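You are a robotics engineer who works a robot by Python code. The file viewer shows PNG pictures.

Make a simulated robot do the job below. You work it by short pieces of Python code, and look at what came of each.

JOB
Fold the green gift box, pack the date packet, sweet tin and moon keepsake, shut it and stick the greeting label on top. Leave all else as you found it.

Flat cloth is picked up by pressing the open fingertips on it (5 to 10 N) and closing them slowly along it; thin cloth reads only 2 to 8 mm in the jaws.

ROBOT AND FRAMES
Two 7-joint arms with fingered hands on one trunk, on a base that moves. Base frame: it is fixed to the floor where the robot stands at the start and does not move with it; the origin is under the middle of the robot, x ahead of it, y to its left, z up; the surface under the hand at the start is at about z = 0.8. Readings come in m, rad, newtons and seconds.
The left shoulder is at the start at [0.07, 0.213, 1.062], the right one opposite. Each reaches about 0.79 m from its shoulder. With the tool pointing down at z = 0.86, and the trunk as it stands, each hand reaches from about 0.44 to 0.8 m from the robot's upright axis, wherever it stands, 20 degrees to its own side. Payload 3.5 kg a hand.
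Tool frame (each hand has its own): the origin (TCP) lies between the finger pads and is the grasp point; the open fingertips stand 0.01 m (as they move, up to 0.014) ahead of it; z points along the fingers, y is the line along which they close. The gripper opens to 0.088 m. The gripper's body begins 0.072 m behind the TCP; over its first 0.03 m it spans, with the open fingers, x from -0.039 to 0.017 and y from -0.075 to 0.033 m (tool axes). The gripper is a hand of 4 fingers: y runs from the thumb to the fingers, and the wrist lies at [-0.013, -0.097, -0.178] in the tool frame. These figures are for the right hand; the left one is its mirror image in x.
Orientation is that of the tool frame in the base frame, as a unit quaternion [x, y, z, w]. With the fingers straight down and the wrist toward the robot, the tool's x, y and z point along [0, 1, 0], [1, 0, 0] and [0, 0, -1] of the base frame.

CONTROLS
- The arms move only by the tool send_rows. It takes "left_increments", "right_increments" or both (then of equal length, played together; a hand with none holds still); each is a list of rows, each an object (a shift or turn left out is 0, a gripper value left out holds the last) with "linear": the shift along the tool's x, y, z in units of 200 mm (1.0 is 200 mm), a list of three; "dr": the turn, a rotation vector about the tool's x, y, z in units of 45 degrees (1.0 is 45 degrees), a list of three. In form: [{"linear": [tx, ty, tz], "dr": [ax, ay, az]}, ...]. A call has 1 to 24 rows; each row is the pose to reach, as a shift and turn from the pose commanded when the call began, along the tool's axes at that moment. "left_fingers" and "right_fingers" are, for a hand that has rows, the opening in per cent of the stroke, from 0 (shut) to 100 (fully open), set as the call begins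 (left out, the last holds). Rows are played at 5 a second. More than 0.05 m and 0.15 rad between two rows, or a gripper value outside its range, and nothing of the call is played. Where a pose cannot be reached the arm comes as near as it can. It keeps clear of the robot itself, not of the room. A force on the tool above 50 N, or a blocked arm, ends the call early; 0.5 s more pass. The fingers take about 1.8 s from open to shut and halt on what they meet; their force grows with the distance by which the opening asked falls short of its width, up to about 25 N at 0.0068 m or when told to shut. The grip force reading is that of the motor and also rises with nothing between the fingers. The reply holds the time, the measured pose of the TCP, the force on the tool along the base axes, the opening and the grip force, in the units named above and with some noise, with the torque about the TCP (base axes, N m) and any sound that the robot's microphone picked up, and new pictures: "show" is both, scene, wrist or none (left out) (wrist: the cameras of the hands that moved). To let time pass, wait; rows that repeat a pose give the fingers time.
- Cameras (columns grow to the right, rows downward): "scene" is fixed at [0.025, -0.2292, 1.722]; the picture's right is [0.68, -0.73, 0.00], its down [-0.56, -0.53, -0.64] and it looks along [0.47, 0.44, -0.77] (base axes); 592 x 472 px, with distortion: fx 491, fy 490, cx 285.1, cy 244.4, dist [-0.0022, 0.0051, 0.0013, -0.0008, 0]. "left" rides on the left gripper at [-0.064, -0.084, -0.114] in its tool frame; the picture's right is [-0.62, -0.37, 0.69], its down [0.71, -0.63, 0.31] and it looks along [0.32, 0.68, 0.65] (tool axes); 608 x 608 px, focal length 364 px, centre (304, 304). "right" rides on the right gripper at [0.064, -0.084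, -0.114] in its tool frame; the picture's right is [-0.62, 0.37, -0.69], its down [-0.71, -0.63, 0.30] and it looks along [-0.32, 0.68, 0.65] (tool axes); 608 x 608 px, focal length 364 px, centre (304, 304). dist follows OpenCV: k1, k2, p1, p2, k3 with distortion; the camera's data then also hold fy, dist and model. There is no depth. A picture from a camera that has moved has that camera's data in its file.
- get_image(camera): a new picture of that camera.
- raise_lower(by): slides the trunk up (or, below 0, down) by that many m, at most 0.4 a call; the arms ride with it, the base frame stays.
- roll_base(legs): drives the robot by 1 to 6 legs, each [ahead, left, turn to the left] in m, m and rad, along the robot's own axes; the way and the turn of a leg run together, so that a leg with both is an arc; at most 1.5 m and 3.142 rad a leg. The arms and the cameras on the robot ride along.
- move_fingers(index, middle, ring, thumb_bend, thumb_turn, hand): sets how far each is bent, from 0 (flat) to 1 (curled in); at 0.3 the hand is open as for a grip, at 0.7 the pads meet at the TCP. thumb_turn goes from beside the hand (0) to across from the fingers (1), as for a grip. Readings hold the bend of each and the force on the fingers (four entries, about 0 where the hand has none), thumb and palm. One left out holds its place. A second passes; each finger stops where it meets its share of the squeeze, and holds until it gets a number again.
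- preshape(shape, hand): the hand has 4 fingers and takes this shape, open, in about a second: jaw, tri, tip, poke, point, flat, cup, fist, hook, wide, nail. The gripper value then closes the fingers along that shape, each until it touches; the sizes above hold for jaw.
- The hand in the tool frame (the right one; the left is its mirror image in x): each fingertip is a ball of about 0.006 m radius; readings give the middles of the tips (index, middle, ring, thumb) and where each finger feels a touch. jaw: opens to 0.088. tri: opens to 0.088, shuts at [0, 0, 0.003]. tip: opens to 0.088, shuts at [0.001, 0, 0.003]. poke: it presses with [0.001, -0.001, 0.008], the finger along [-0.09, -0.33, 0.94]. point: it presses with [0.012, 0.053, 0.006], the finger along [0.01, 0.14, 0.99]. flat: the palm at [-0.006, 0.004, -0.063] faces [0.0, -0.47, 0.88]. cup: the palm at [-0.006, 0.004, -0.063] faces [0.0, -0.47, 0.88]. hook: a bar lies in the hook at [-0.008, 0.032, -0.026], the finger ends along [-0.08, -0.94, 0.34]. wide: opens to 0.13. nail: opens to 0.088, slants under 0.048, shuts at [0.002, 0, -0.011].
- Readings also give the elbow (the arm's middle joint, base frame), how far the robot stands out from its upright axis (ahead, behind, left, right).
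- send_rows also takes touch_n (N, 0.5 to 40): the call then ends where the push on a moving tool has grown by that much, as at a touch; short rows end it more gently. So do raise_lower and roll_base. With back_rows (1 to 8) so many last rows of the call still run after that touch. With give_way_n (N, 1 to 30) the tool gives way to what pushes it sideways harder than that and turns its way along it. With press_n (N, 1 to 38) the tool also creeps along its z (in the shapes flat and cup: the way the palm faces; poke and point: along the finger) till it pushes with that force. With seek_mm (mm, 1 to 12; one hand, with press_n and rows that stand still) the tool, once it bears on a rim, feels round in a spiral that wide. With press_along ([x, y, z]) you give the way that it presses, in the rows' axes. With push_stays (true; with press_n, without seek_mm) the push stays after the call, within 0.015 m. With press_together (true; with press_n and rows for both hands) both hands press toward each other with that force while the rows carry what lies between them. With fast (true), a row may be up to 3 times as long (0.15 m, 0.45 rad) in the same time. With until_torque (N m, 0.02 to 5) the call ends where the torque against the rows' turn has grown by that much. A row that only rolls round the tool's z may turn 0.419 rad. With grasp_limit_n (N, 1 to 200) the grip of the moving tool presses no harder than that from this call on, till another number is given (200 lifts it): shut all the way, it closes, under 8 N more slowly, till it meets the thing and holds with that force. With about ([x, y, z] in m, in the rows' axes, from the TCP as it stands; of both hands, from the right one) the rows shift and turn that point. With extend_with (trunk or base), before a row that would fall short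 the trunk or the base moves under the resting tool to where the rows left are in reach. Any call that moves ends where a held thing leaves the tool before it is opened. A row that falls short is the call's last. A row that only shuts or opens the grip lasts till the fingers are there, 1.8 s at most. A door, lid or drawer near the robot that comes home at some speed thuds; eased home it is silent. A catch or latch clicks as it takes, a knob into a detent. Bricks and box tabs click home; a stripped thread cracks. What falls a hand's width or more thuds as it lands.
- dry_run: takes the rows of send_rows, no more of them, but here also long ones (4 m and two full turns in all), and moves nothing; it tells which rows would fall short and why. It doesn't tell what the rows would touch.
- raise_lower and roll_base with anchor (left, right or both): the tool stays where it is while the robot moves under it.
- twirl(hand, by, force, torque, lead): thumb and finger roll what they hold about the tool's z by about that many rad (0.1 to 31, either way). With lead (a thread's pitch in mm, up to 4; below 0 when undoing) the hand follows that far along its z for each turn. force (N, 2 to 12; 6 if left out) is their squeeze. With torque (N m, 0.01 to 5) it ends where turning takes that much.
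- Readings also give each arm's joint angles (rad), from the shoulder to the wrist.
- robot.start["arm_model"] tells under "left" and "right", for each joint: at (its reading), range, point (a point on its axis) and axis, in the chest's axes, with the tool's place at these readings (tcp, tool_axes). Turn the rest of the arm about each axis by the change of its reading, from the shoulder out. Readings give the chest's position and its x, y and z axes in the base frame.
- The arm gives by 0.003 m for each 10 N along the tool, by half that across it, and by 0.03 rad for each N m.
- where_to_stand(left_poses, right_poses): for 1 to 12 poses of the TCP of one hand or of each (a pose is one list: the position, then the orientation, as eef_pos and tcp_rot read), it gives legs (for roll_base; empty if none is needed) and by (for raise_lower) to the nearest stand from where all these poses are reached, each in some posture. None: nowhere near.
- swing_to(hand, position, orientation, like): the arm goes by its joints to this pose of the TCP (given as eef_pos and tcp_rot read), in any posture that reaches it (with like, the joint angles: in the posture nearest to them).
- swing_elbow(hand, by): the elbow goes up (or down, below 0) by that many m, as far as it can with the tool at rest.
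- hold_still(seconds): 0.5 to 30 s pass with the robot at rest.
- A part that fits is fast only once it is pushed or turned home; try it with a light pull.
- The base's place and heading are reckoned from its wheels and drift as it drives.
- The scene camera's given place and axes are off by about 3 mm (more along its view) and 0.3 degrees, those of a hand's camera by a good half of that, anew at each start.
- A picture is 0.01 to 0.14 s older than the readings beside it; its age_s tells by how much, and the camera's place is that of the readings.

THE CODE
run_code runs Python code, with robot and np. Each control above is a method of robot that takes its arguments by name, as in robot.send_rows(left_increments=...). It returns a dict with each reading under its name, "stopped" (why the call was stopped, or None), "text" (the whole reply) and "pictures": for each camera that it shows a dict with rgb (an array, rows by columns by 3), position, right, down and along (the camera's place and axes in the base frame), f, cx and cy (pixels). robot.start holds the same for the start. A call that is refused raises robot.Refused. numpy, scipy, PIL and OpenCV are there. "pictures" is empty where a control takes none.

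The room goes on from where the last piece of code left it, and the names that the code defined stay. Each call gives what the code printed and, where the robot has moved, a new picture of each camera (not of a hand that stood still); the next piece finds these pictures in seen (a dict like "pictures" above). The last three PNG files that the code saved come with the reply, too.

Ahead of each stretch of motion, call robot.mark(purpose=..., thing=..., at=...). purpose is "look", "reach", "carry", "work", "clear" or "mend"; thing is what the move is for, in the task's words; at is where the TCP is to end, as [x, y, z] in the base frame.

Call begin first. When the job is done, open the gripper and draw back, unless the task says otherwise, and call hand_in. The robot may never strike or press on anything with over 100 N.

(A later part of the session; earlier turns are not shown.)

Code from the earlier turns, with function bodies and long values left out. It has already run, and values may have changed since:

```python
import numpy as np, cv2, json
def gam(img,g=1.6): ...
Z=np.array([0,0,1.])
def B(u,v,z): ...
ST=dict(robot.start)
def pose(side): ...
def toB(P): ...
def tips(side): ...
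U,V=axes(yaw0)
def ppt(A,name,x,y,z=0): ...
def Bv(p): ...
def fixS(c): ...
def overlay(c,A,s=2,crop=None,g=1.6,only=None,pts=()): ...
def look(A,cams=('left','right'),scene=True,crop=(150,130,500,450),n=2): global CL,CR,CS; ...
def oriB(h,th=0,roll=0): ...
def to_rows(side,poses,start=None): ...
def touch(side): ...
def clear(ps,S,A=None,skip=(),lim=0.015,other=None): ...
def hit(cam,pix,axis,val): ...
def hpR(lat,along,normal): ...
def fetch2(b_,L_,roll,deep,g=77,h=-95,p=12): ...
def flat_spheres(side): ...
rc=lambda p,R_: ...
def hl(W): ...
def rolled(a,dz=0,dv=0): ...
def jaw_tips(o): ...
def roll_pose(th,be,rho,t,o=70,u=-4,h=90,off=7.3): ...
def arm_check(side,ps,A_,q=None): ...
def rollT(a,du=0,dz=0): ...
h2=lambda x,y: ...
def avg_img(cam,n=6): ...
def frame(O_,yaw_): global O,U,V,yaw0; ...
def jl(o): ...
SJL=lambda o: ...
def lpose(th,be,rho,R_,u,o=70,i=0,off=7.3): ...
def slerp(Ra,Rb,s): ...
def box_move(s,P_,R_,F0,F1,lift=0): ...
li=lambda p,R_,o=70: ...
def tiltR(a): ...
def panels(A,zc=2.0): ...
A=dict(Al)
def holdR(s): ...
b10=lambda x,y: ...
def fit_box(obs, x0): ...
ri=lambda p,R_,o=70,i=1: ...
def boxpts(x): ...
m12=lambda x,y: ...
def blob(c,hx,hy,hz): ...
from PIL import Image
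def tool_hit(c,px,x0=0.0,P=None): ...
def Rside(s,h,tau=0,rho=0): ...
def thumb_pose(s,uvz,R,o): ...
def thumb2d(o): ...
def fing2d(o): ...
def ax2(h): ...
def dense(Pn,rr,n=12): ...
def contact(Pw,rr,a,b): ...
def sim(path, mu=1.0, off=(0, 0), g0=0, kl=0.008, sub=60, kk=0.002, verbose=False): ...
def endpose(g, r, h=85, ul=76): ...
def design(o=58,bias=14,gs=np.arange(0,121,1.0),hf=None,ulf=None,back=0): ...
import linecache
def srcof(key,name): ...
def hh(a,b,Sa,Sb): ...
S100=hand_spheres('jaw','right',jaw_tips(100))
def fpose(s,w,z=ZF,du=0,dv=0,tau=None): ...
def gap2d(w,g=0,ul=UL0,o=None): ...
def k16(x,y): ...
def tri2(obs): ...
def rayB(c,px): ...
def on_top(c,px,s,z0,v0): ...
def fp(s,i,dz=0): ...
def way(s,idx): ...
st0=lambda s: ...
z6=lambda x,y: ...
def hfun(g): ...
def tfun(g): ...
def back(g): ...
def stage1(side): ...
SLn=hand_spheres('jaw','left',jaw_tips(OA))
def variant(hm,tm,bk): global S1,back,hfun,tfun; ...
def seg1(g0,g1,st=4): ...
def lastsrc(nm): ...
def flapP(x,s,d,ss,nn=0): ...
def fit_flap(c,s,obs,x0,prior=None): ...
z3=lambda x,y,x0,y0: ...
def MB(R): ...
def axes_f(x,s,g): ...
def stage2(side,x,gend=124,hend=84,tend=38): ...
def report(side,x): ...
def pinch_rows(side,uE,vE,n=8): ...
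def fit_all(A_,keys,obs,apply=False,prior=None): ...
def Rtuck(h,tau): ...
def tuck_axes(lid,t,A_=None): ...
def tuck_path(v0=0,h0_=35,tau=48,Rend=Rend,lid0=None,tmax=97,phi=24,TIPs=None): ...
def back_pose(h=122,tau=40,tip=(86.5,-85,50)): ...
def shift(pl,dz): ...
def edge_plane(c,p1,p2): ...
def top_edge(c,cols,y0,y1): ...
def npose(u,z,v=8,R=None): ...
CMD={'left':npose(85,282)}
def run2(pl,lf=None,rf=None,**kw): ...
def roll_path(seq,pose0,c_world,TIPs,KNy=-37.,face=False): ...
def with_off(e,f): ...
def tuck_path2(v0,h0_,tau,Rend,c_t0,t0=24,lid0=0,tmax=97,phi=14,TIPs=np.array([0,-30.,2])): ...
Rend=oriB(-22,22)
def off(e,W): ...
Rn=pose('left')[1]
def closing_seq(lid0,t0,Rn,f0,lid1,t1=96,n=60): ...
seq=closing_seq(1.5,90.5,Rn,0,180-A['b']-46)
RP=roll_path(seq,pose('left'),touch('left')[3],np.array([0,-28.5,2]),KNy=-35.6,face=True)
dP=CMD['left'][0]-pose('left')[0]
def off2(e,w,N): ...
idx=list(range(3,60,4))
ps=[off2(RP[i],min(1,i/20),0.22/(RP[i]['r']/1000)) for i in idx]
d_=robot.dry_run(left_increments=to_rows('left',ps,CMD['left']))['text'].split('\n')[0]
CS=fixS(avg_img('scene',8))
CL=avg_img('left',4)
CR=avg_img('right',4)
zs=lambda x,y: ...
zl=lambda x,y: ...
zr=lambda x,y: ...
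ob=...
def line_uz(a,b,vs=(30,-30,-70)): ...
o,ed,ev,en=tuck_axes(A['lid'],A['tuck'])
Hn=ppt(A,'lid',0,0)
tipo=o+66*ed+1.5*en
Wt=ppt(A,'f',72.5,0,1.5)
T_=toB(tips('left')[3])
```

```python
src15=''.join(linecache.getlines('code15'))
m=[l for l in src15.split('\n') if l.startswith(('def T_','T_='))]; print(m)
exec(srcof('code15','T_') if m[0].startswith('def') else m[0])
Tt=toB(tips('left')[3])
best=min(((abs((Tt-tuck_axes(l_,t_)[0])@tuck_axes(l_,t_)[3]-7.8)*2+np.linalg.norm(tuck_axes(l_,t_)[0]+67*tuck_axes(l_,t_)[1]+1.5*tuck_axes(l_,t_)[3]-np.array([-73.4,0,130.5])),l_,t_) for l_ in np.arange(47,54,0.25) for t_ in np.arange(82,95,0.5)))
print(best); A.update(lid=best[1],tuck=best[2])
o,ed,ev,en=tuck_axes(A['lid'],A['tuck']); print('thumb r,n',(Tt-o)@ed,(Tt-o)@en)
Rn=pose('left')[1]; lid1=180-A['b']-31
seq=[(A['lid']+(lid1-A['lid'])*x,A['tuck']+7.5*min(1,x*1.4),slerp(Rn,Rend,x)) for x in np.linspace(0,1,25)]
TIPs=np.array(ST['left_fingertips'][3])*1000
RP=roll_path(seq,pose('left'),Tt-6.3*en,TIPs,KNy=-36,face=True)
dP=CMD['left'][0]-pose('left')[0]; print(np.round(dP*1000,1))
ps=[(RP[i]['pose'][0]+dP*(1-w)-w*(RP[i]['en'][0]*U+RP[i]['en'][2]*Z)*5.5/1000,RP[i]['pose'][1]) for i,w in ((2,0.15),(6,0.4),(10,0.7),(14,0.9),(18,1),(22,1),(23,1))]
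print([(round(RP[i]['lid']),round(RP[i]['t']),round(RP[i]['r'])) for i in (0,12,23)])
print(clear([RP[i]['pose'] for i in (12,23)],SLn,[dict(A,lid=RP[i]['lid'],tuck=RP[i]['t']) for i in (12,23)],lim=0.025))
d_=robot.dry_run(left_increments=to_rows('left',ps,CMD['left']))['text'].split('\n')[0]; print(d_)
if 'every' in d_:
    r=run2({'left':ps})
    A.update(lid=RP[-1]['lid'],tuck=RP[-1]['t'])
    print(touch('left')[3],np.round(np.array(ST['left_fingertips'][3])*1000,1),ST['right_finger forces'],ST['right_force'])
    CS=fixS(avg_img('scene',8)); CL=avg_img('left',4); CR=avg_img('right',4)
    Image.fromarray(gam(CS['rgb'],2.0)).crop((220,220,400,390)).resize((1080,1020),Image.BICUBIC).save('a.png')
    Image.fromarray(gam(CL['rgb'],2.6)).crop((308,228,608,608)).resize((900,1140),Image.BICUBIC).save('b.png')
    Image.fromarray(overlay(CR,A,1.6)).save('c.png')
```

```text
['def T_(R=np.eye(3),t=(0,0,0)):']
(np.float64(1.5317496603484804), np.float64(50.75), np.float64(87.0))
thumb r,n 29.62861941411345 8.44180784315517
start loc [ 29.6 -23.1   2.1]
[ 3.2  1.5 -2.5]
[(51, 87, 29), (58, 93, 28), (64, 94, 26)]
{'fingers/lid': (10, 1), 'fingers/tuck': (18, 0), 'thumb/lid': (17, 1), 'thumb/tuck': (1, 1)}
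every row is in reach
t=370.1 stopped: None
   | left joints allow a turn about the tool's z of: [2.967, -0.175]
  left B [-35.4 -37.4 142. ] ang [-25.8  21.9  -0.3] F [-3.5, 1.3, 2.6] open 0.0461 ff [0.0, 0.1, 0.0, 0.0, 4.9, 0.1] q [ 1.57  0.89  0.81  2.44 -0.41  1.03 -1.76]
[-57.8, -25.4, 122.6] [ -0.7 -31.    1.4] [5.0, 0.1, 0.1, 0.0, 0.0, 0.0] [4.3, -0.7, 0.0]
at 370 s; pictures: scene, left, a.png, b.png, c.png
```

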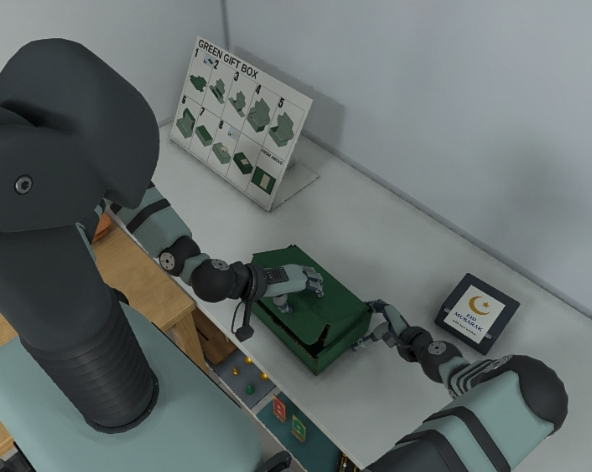

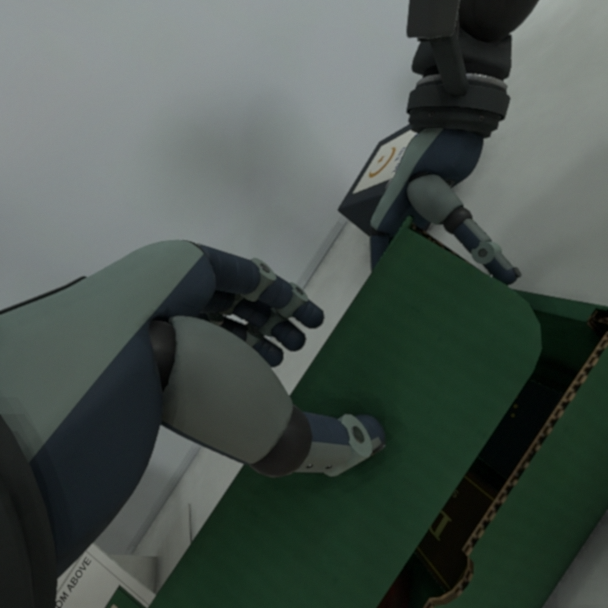

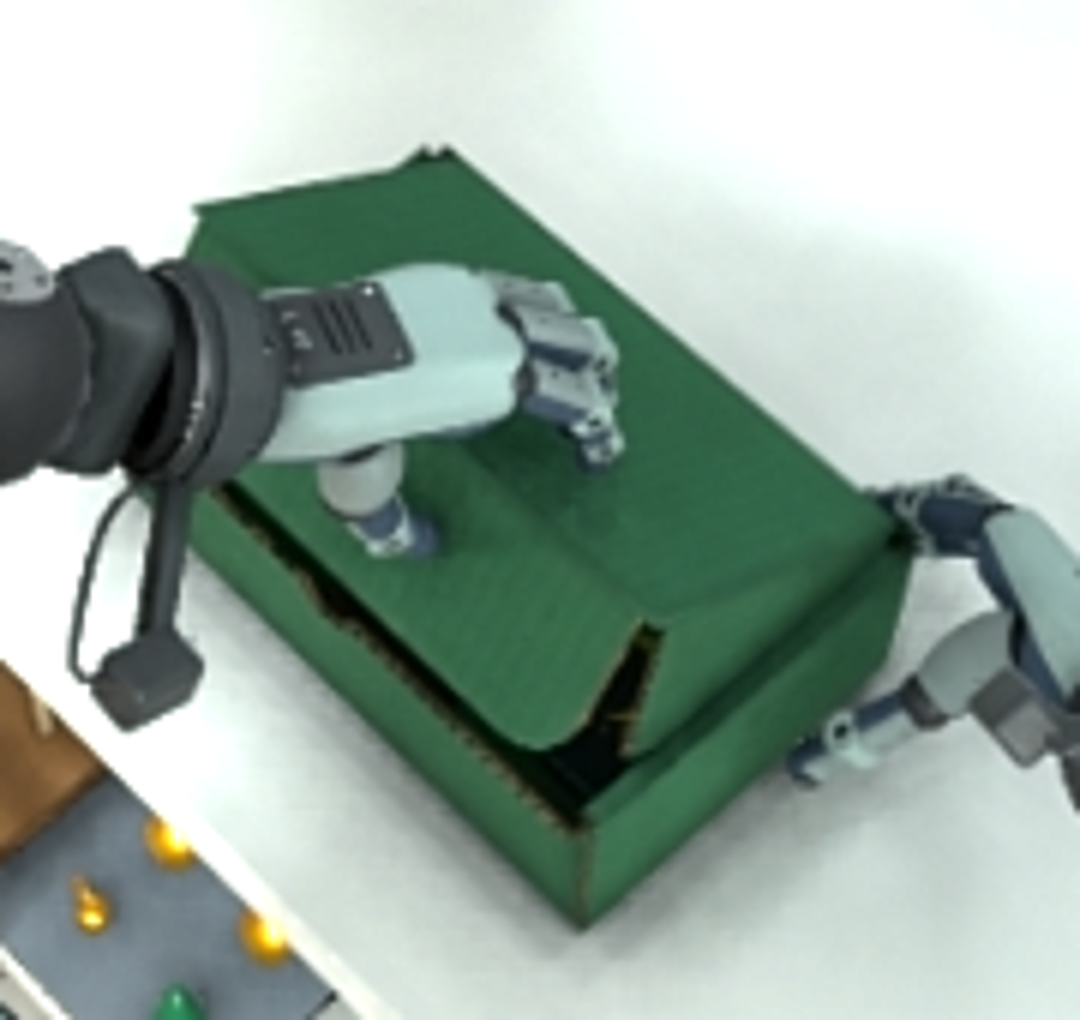

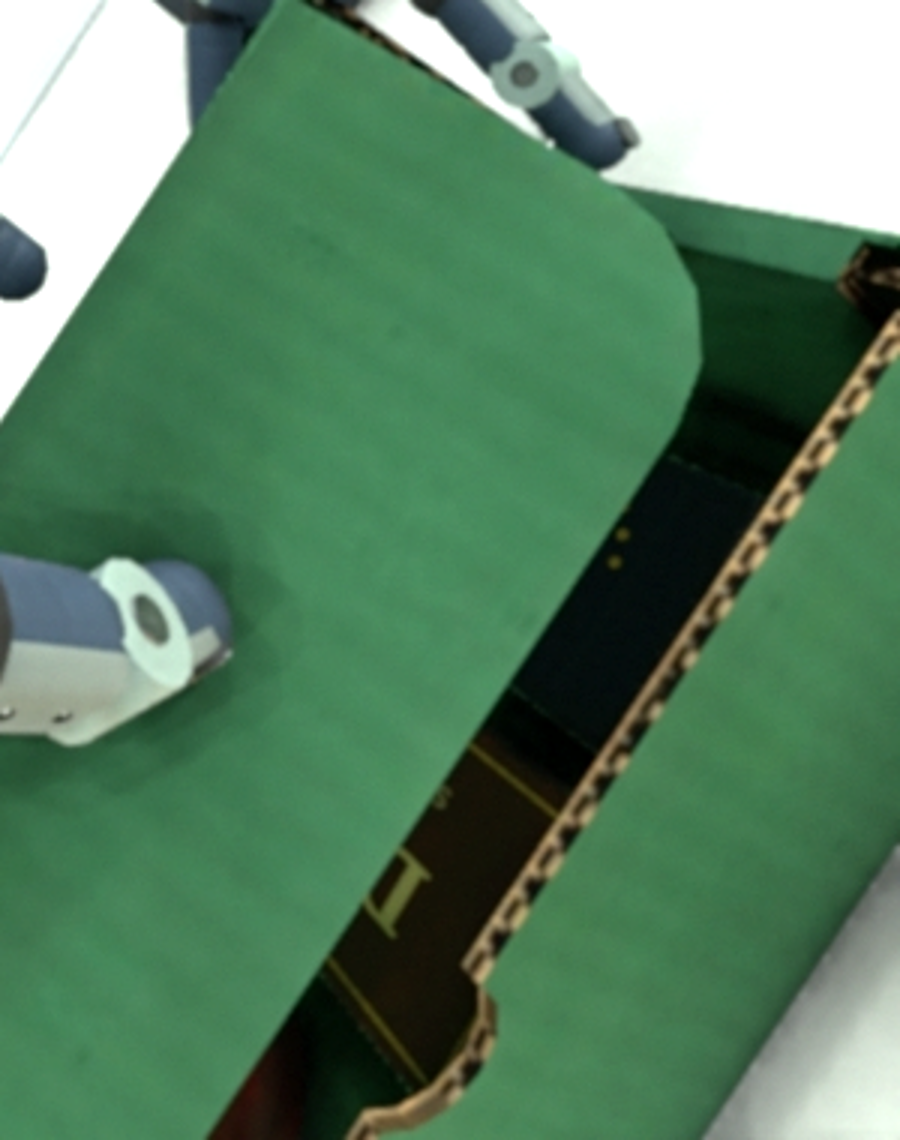

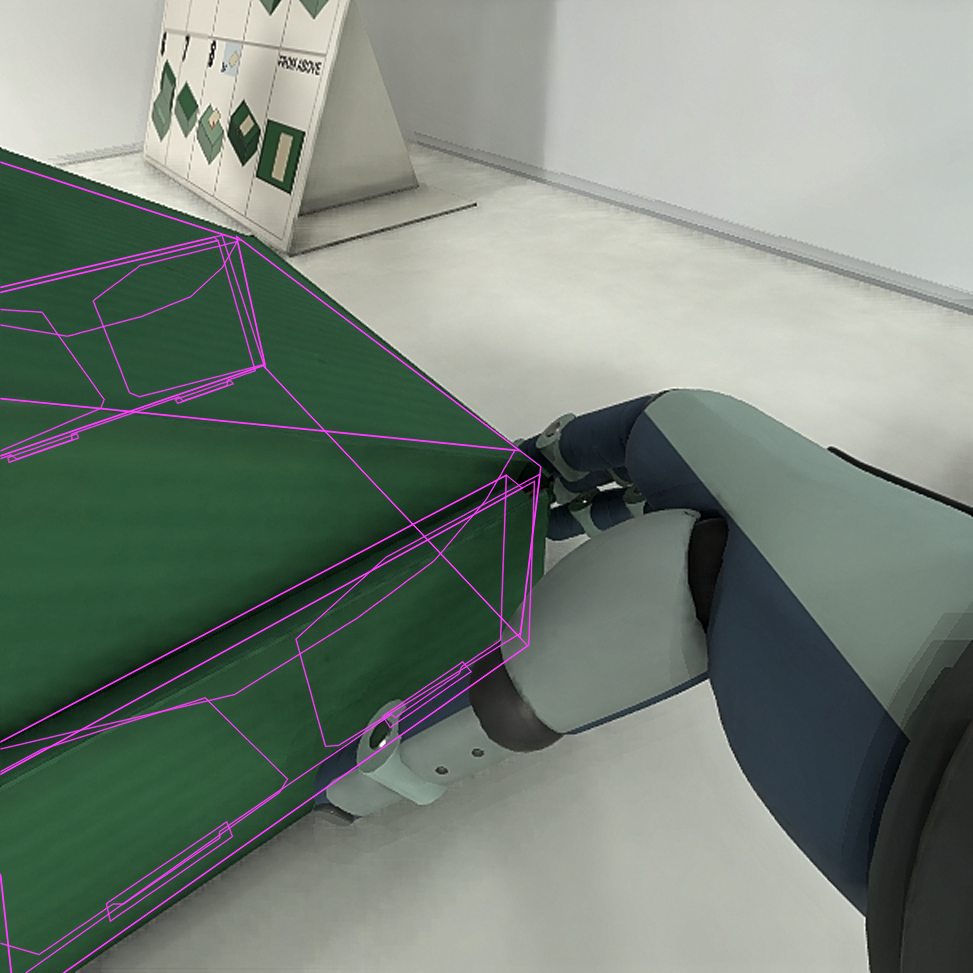

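```python
zl=lambda x,y:z3(x,y,308,228)
ob=[(CS,zs(586,931),None,(-76,-120,0)),(CS,zs(888,660),None,(76,-120,0)),(CS,zs(911,545),None,(76,-120,74)),(CS,zs(582,830),'f',(72.5,115)),(CS,zs(197,207),'lid',(145,106)),(CS,zs(660,622),'lid',(145,-106)),(CS,zs(445,150),'b',(72.5,114.5)),
    (CL,(411,217),'lid',(145,-106)),(CL,zl(677,430),'tuck',(66,-81,-1.5)),(CL,zl(840,282),None,(-71,-111,76))]
fit_all(A,['lid','tuck','f','b'],ob,apply=True,prior={'b':0.3,'f':0.2})
print('tip',line_uz((CS,zs(228,483),zs(505,738)),(CL,zl(208,1140),zl(675,432))))
for z in (84,88,92): print(z,np.round(hit(CL,zl(208,1140),2,z),1),np.round(hit(CL,zl(675,432),2,z),1))
print('wall inner',np.round(hit(CL,zl(463,965),2,74.5),1),np.round(hit(CL,zl(897,313),2,74.5),1))
o,ed,ev,en=tuck_axes(A['lid'],A['tuck']); Hn=ppt(A,'lid',0,0); tipo=o+67*ed+1.5*en
Tt=toB(tips('left')[3]); print('thumb',np.round(Tt,1),'r,n',(Tt-o)@ed,(Tt-o)@en,'hinge',np.round(Hn,1),'crease',np.round(o,1),'tip',np.round(tipo,1),np.linalg.norm(tipo-Hn),'phi',180-A['b']-A['lid'])
Image.fromarray(overlay(CS,A,6,(220,220,400,390),2.0,only=['tuck','lid','f','b','sr'])).save('a.png')
Image.fromarray(overlay(CL,A,1.6,g=2.2,only=['tuck','lid','f','tr'])).save('b.png')
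```

```text
du,dv,dyaw [ 1.48 -1.46 -1.34] {'lid': 64.4, 'tuck': 89.8, 'f': 87.9, 'b': 84.5}
[[-1.4, 0.9], [-1.0, 0.9], [-0.1, 1.5], [-1.1, -0.8], [-0.3, 0.8], [-1.8, -0.4], [0.2, -0.3], [-0.2, 0.6], [0.2, -1.7], [-1.9, -1.8], [-0.2, 0.0], [0.7, 0.0]]
tip ([array([-87.1, 105.7]), array([-83.7, 100.5]), array([-81.5,  97. ])], 15)
84 [-70.7  27.3  84. ] [-71.7 -81.2  84. ]
88 [-73.8  24.9  88. ] [-74.8 -80.3  88. ]
92 [-76.8  22.5  92. ] [-77.8 -79.4  92. ]
wall inner [-79.2 -10.5  74.5] [ -80.6 -107.8   74.5]
thumb [-62.6 -27.3 129.1] r,n 27.559227606404697 6.679250564833046 hinge [81.5  0.  74.2] crease [-42.6   0.  149.2] tip [-78.7   0.   92.8] 161.30747612918523 phi 31.163578986595297
at 370 s; pictures: a.png, b.png
```

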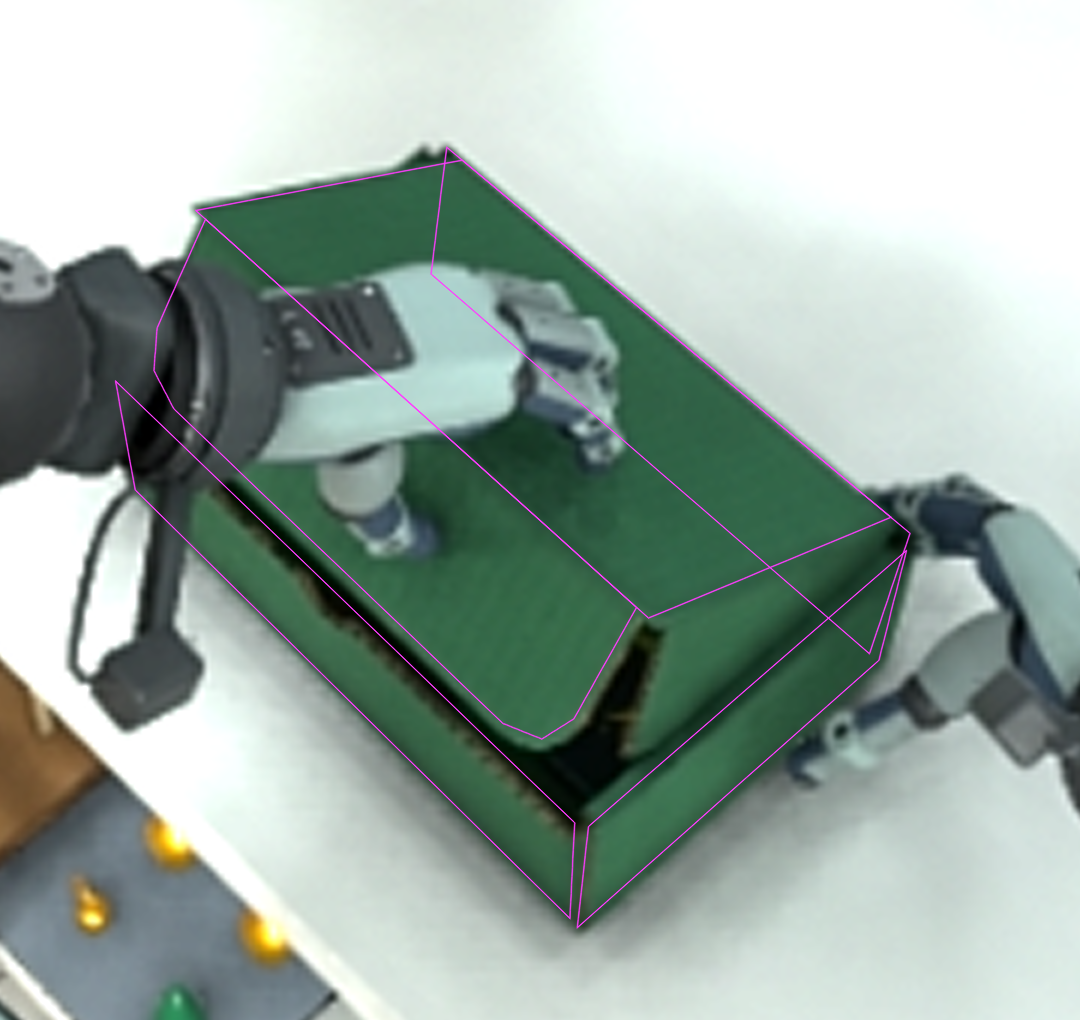

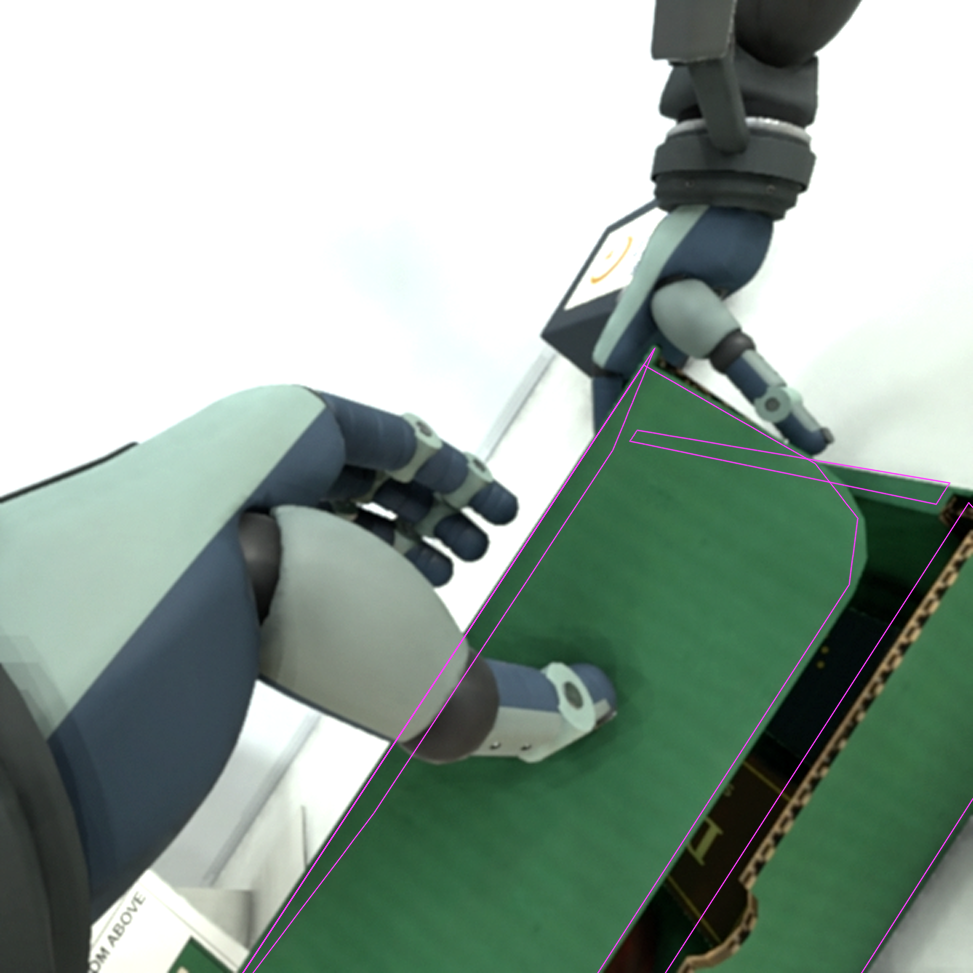

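```python
A['tuck']=91.5
def arc_about(P,dphi,radial,R=None):
    # turn the thumb tip about the lid hinge, keeping the hand's orientation
    p,R0_=P; R=R0_ if R is None else R
    t=toB(p+R0_@TIPs/1000)-Hn; a=np.radians(dphi); rad=np.hypot(t[0],t[2]); ph=np.arctan2(t[2],-t[0])-a
    t2=Hn+np.array([-(rad-radial)*np.cos(ph),t[1],(rad-radial)*np.sin(ph)])
    return (Bv(t2)-R@TIPs/1000,R)
ps=[arc_about(CMD['left'],d,rr_) for d,rr_ in ((0.7,1.2),(2,2.6),(4,3.2),(6,3.4),(8,3.5),(10,3.6),(11,3.6))]
d_=robot.dry_run(left_increments=to_rows('left',ps,CMD['left']))['text'].split('\n')[0]; print(d_)
if 'every' in d_:
    r=run2({'left':ps})
    A.update(lid=A['lid']+11,tuck=95)
    print(touch('left')[3],np.round(np.array(ST['left_fingertips'][3])*1000,1),ST['right_finger forces'],ST['right_force'])
    CS=fixS(avg_img('scene',8)); CL=avg_img('left',4); CR=avg_img('right',4)
    Image.fromarray(gam(CS['rgb'],2.0)).crop((220,220,400,390)).resize((1080,1020),Image.BICUBIC).save('a.png')
    Image.fromarray(overlay(CL,A,1.6,g=2.2,only=['tuck','lid','f','tr'])).save('b.png')
    Image.fromarray(overlay(CR,A,1.6,g=2.0,only=['lid','tr'])).save('c.png')
```

```text
every row is in reach
t=372.4 stopped: None
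   | left joints allow a turn about the tool's z of: [2.967, -0.175]
  left B [-41.3 -36.2 114.4] ang [-25.9  21.8  -0.3] F [-5.3, 1.5, 1.9] open 0.0465 ff [0.0, 0.0, 0.1, 0.1, 6.0, 0.0] q [ 1.42  0.86  0.79  2.38 -0.66  0.99 -2.  ]
[-63.3, -27.0, 99.9] [ -0.3 -29.3   2.9] [5.5, 0.1, 0.0, 0.0, 0.0, 0.0] [5.8, -1.0, -0.6]
at 372 s; pictures: scene, left, a.png, b.png, c.png
```

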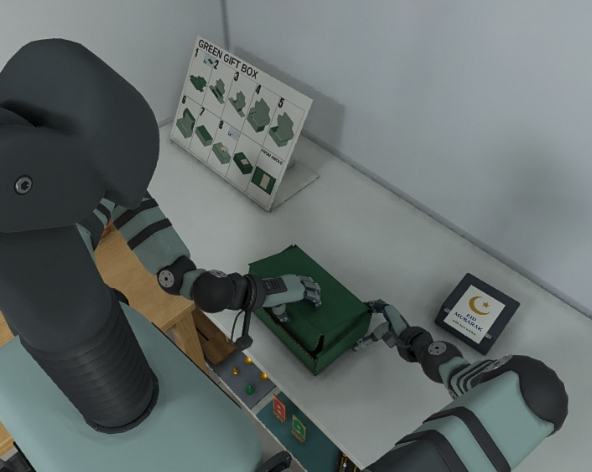

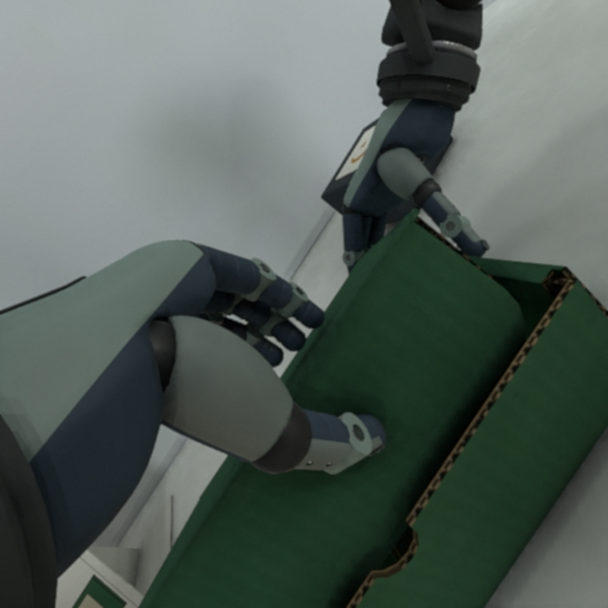

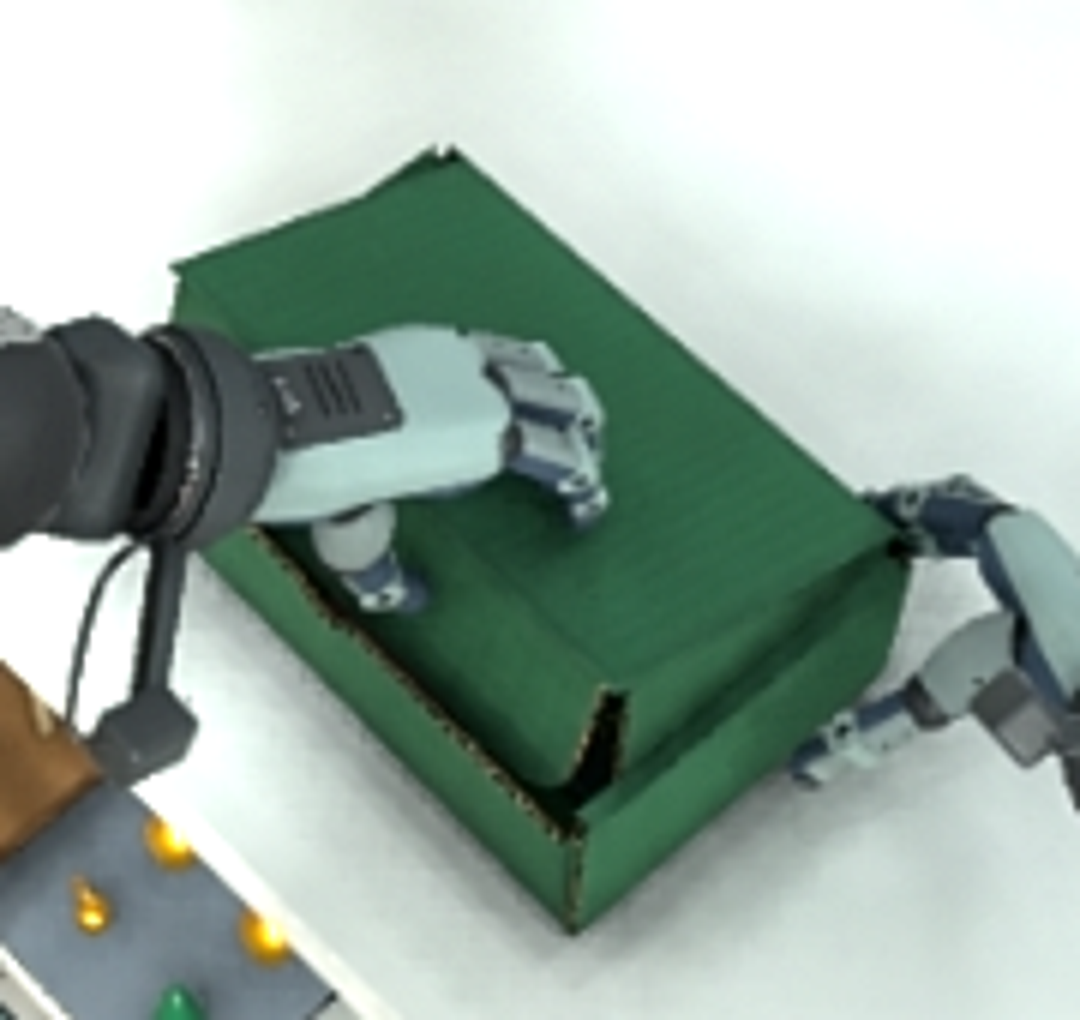

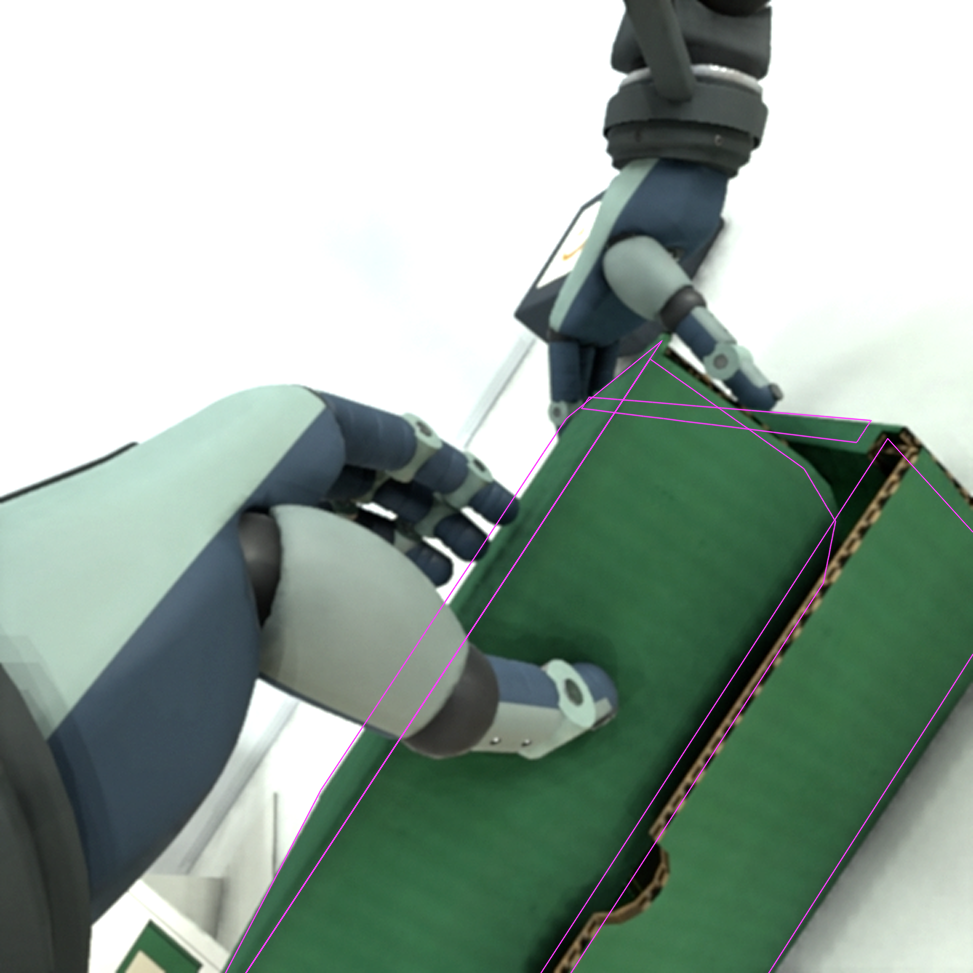

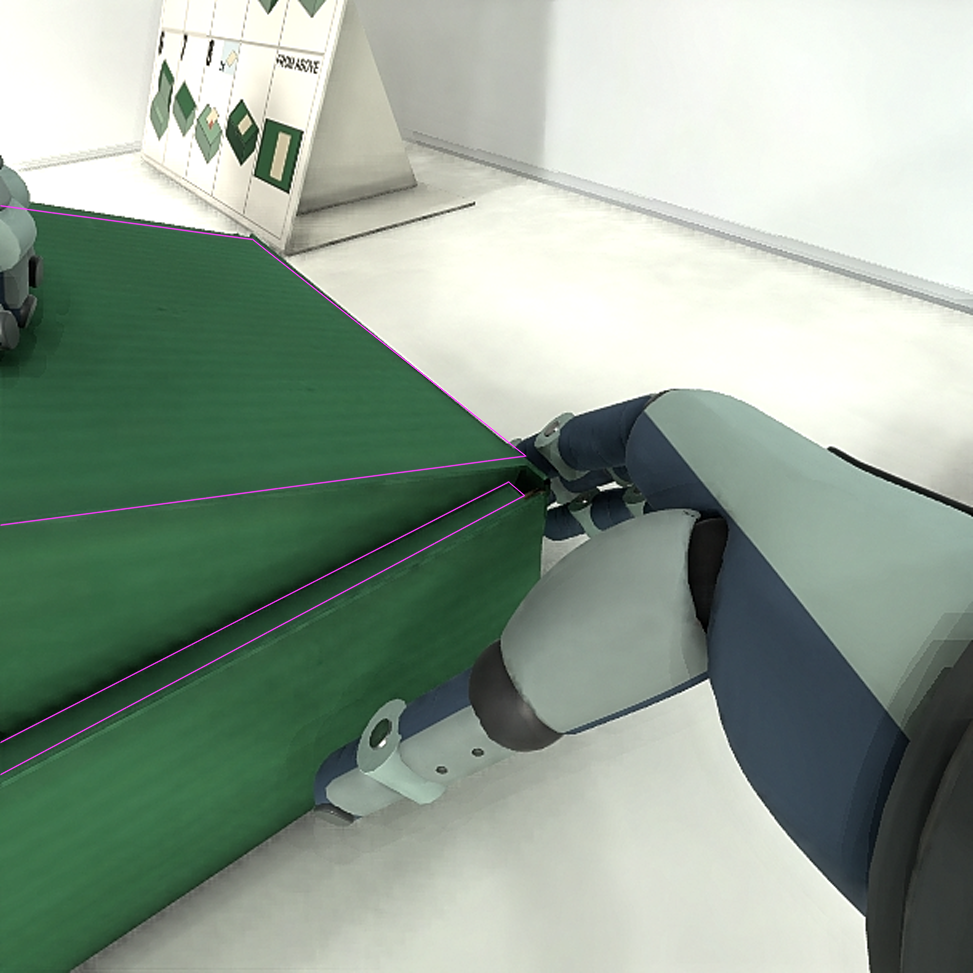

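```python
TIPs=np.array(ST['left_fingertips'][3])*1000; FT=np.array(ST['left_fingertips'][:3])*1000
def tpose(uvz,th,hd=-21): R=oriB(hd,th); return (B(*uvz)-R@TIPs/1000,R)
def phi_under(P):
    out=[]
    for f in FT:
        t=toB(P[0]+P[1]@f/1000)-Hn; rad=np.hypot(t[0],t[2]); out.append((round(float(np.degrees(np.arctan2(t[2],-t[0])-np.arcsin(7.8/rad))),1),round(float(rad))))
    return out
tc=toB(CMD['left'][0]+CMD['left'][1]@TIPs/1000); ta=toB(tips('left')[3]); print(np.round(tc,1),np.round(ta,1),phi_under(pose('left')))
v_=tc[1]; dU=tc[0]-ta[0]
wp=[((tc[0]-0.5,v_,100),19.5),((tc[0]-1.3,v_,97),16.5),((tc[0]-2.5,v_,95),13.5),((tc[0]-4.5,v_,94),10.5),((tc[0]-6.5,v_,93.3),7.5),((tc[0]-8.3,v_,93),4.5),((tc[0]-9.5,v_,93),1.5),((tc[0]-10.2,v_,93),-1.5)]
ps=[tpose(*w) for w in wp]
for w,P_ in zip(wp,ps): print(np.round(w[0],1),w[1],phi_under(P_))
print(robot.dry_run(left_increments=to_rows('left',ps+[tpose((tc[0]-10.5,v_,88),-6)],CMD['left']))['text'].split('\n')[0])
```

```text
[-62.  -25.7  97.9] [-65.8 -27.1 100.8] [(22.1, 110), (22.8, 105), (25.0, 103)]
[-62.5 -25.7 100. ] 19.5 [(21.4, 105), (22.2, 100), (24.5, 98)]
[-63.3 -25.7  97. ] 16.5 [(18.3, 103), (19.0, 98), (21.3, 95)]
[-64.5 -25.7  95. ] 13.5 [(15.6, 101), (16.1, 96), (18.5, 93)]
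[-66.5 -25.7  94. ] 10.5 [(13.2, 101), (13.6, 96), (15.9, 93)]
[-68.5 -25.7  93.3] 7.5 [(11.0, 102), (11.3, 97), (13.5, 93)]
[-70.3 -25.7  93. ] 4.5 [(9.0, 102), (9.2, 97), (11.3, 93)]
[-71.5 -25.7  93. ] 1.5 [(7.2, 103), (7.4, 98), (9.4, 94)]
[-72.2 -25.7  93. ] -1.5 [(5.5, 103), (5.6, 98), (7.5, 93)]
every row is in reach
at 372 s; pictures: scene
```

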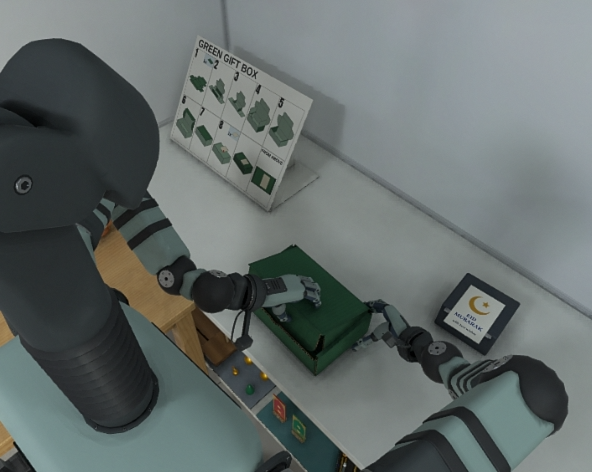

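```python
wp=[((-63,v_,95.5),19.5),((-64.2,v_,93.5),16.5),((-66,v_,92),13.5),((-68.5,v_,91.5),10.5),((-71,v_,91),7.5),((-73,v_,91),4.5),((-74.5,v_,91),1.5)]
ps=[tpose(*w) for w in wp]
print([phi_under(P_)[0][0] for P_ in ps])
robot.mark(purpose="work", thing="green gift box (lid)", at=[float(x) for x in tpose((-75,v_,87),-7)[0]])
r=run2({'left':ps})
print(touch('left'),ST['right_finger forces'])
if not r['stopped']:
    wp=[((-75,v_,90.3),-1),((-75,v_,89.5),-3.5),((-75,v_,88.5),-6),((-75,v_,87),-8),((-75,v_,85),-9.5),((-75,v_,83.5),-11)]
    ps=[tpose(*w) for w in wp]; print([phi_under(P_)[0][0] for P_ in ps])
    r=run2({'left':ps},touch_n=9)
    print(touch('left'),np.round([toB(t_) for t_ in tips('left')],1))
A.update(lid=180-A['b'],tuck=84)
CS=fixS(avg_img('scene',8)); CL=avg_img('left',4); CR=avg_img('right',4)
Image.fromarray(gam(CS['rgb'],2.0)).crop((220,220,400,390)).resize((1080,1020),Image.BICUBIC).save('a.png')
Image.fromarray(overlay(CL,A,1.6,g=2.2,only=['lid','f','tr'])).save('b.png')
Image.fromarray(overlay(CR,A,1.6,g=2.0,only=['lid','tr'])).save('c.png')
```

```text
[18.9, 16.3, 13.7, 11.6, 9.5, 7.7, 6.0]
t=374.4 stopped: None
   | left joints allow a turn about the tool's z of: [2.967, 0.0]
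  left B [-49.4 -37.1  97.9] ang [-25.4   1.6  -0.2] F [-0.7, -0.5, 2.9] open 0.043 ff [0.0, 3.3, 0.1, 0.1, 0.6, 0.1] q [ 1.78  0.61  0.92  2.3   0.67  0.8  -0.62]
[None, [-21.7, -42.7, 88.3], None, [-69.1, -27.3, 90.5]] [2.1, 0.0, 0.0, 0.0, 0.1, 0.1]
[4.2, 2.4, 0.4, -1.5, -3.4, -5.0]
t=376.4 stopped: stopped in row 6 (left hand): the force on the tool changed by as much as was asked; the commanded pose now lies on the row's line, as far along as the tool got
   | left joints allow a turn about the tool's z of: [2.967, -2.094]
   | stopped in row 6 (left hand): the force on the tool changed by as much as was asked; the commanded pose now lies on the row's line, as far along as the tool got
  left B [-48.8 -40.   87.8] ang [-25.1  -9.7  -0.3] F [0.0, 0.4, 2.1] open 0.0458 ff [1.9, 0.4, 0.1, 0.0, 0.0, 0.1] q [ 1.82  0.49  0.95  2.17  0.81  0.51 -0.49]
[[-24.7, -57.7, 72.3], [-20.9, -42.8, 72.7], None, None] [[-25.9 -53.7  79.4]
 [-19.1 -41.3  79.8]
 [-14.5 -28.7  82.4]
 [-77.4 -28.6  89.9]]
at 376 s; pictures: scene, left, a.png, b.png, c.png
```

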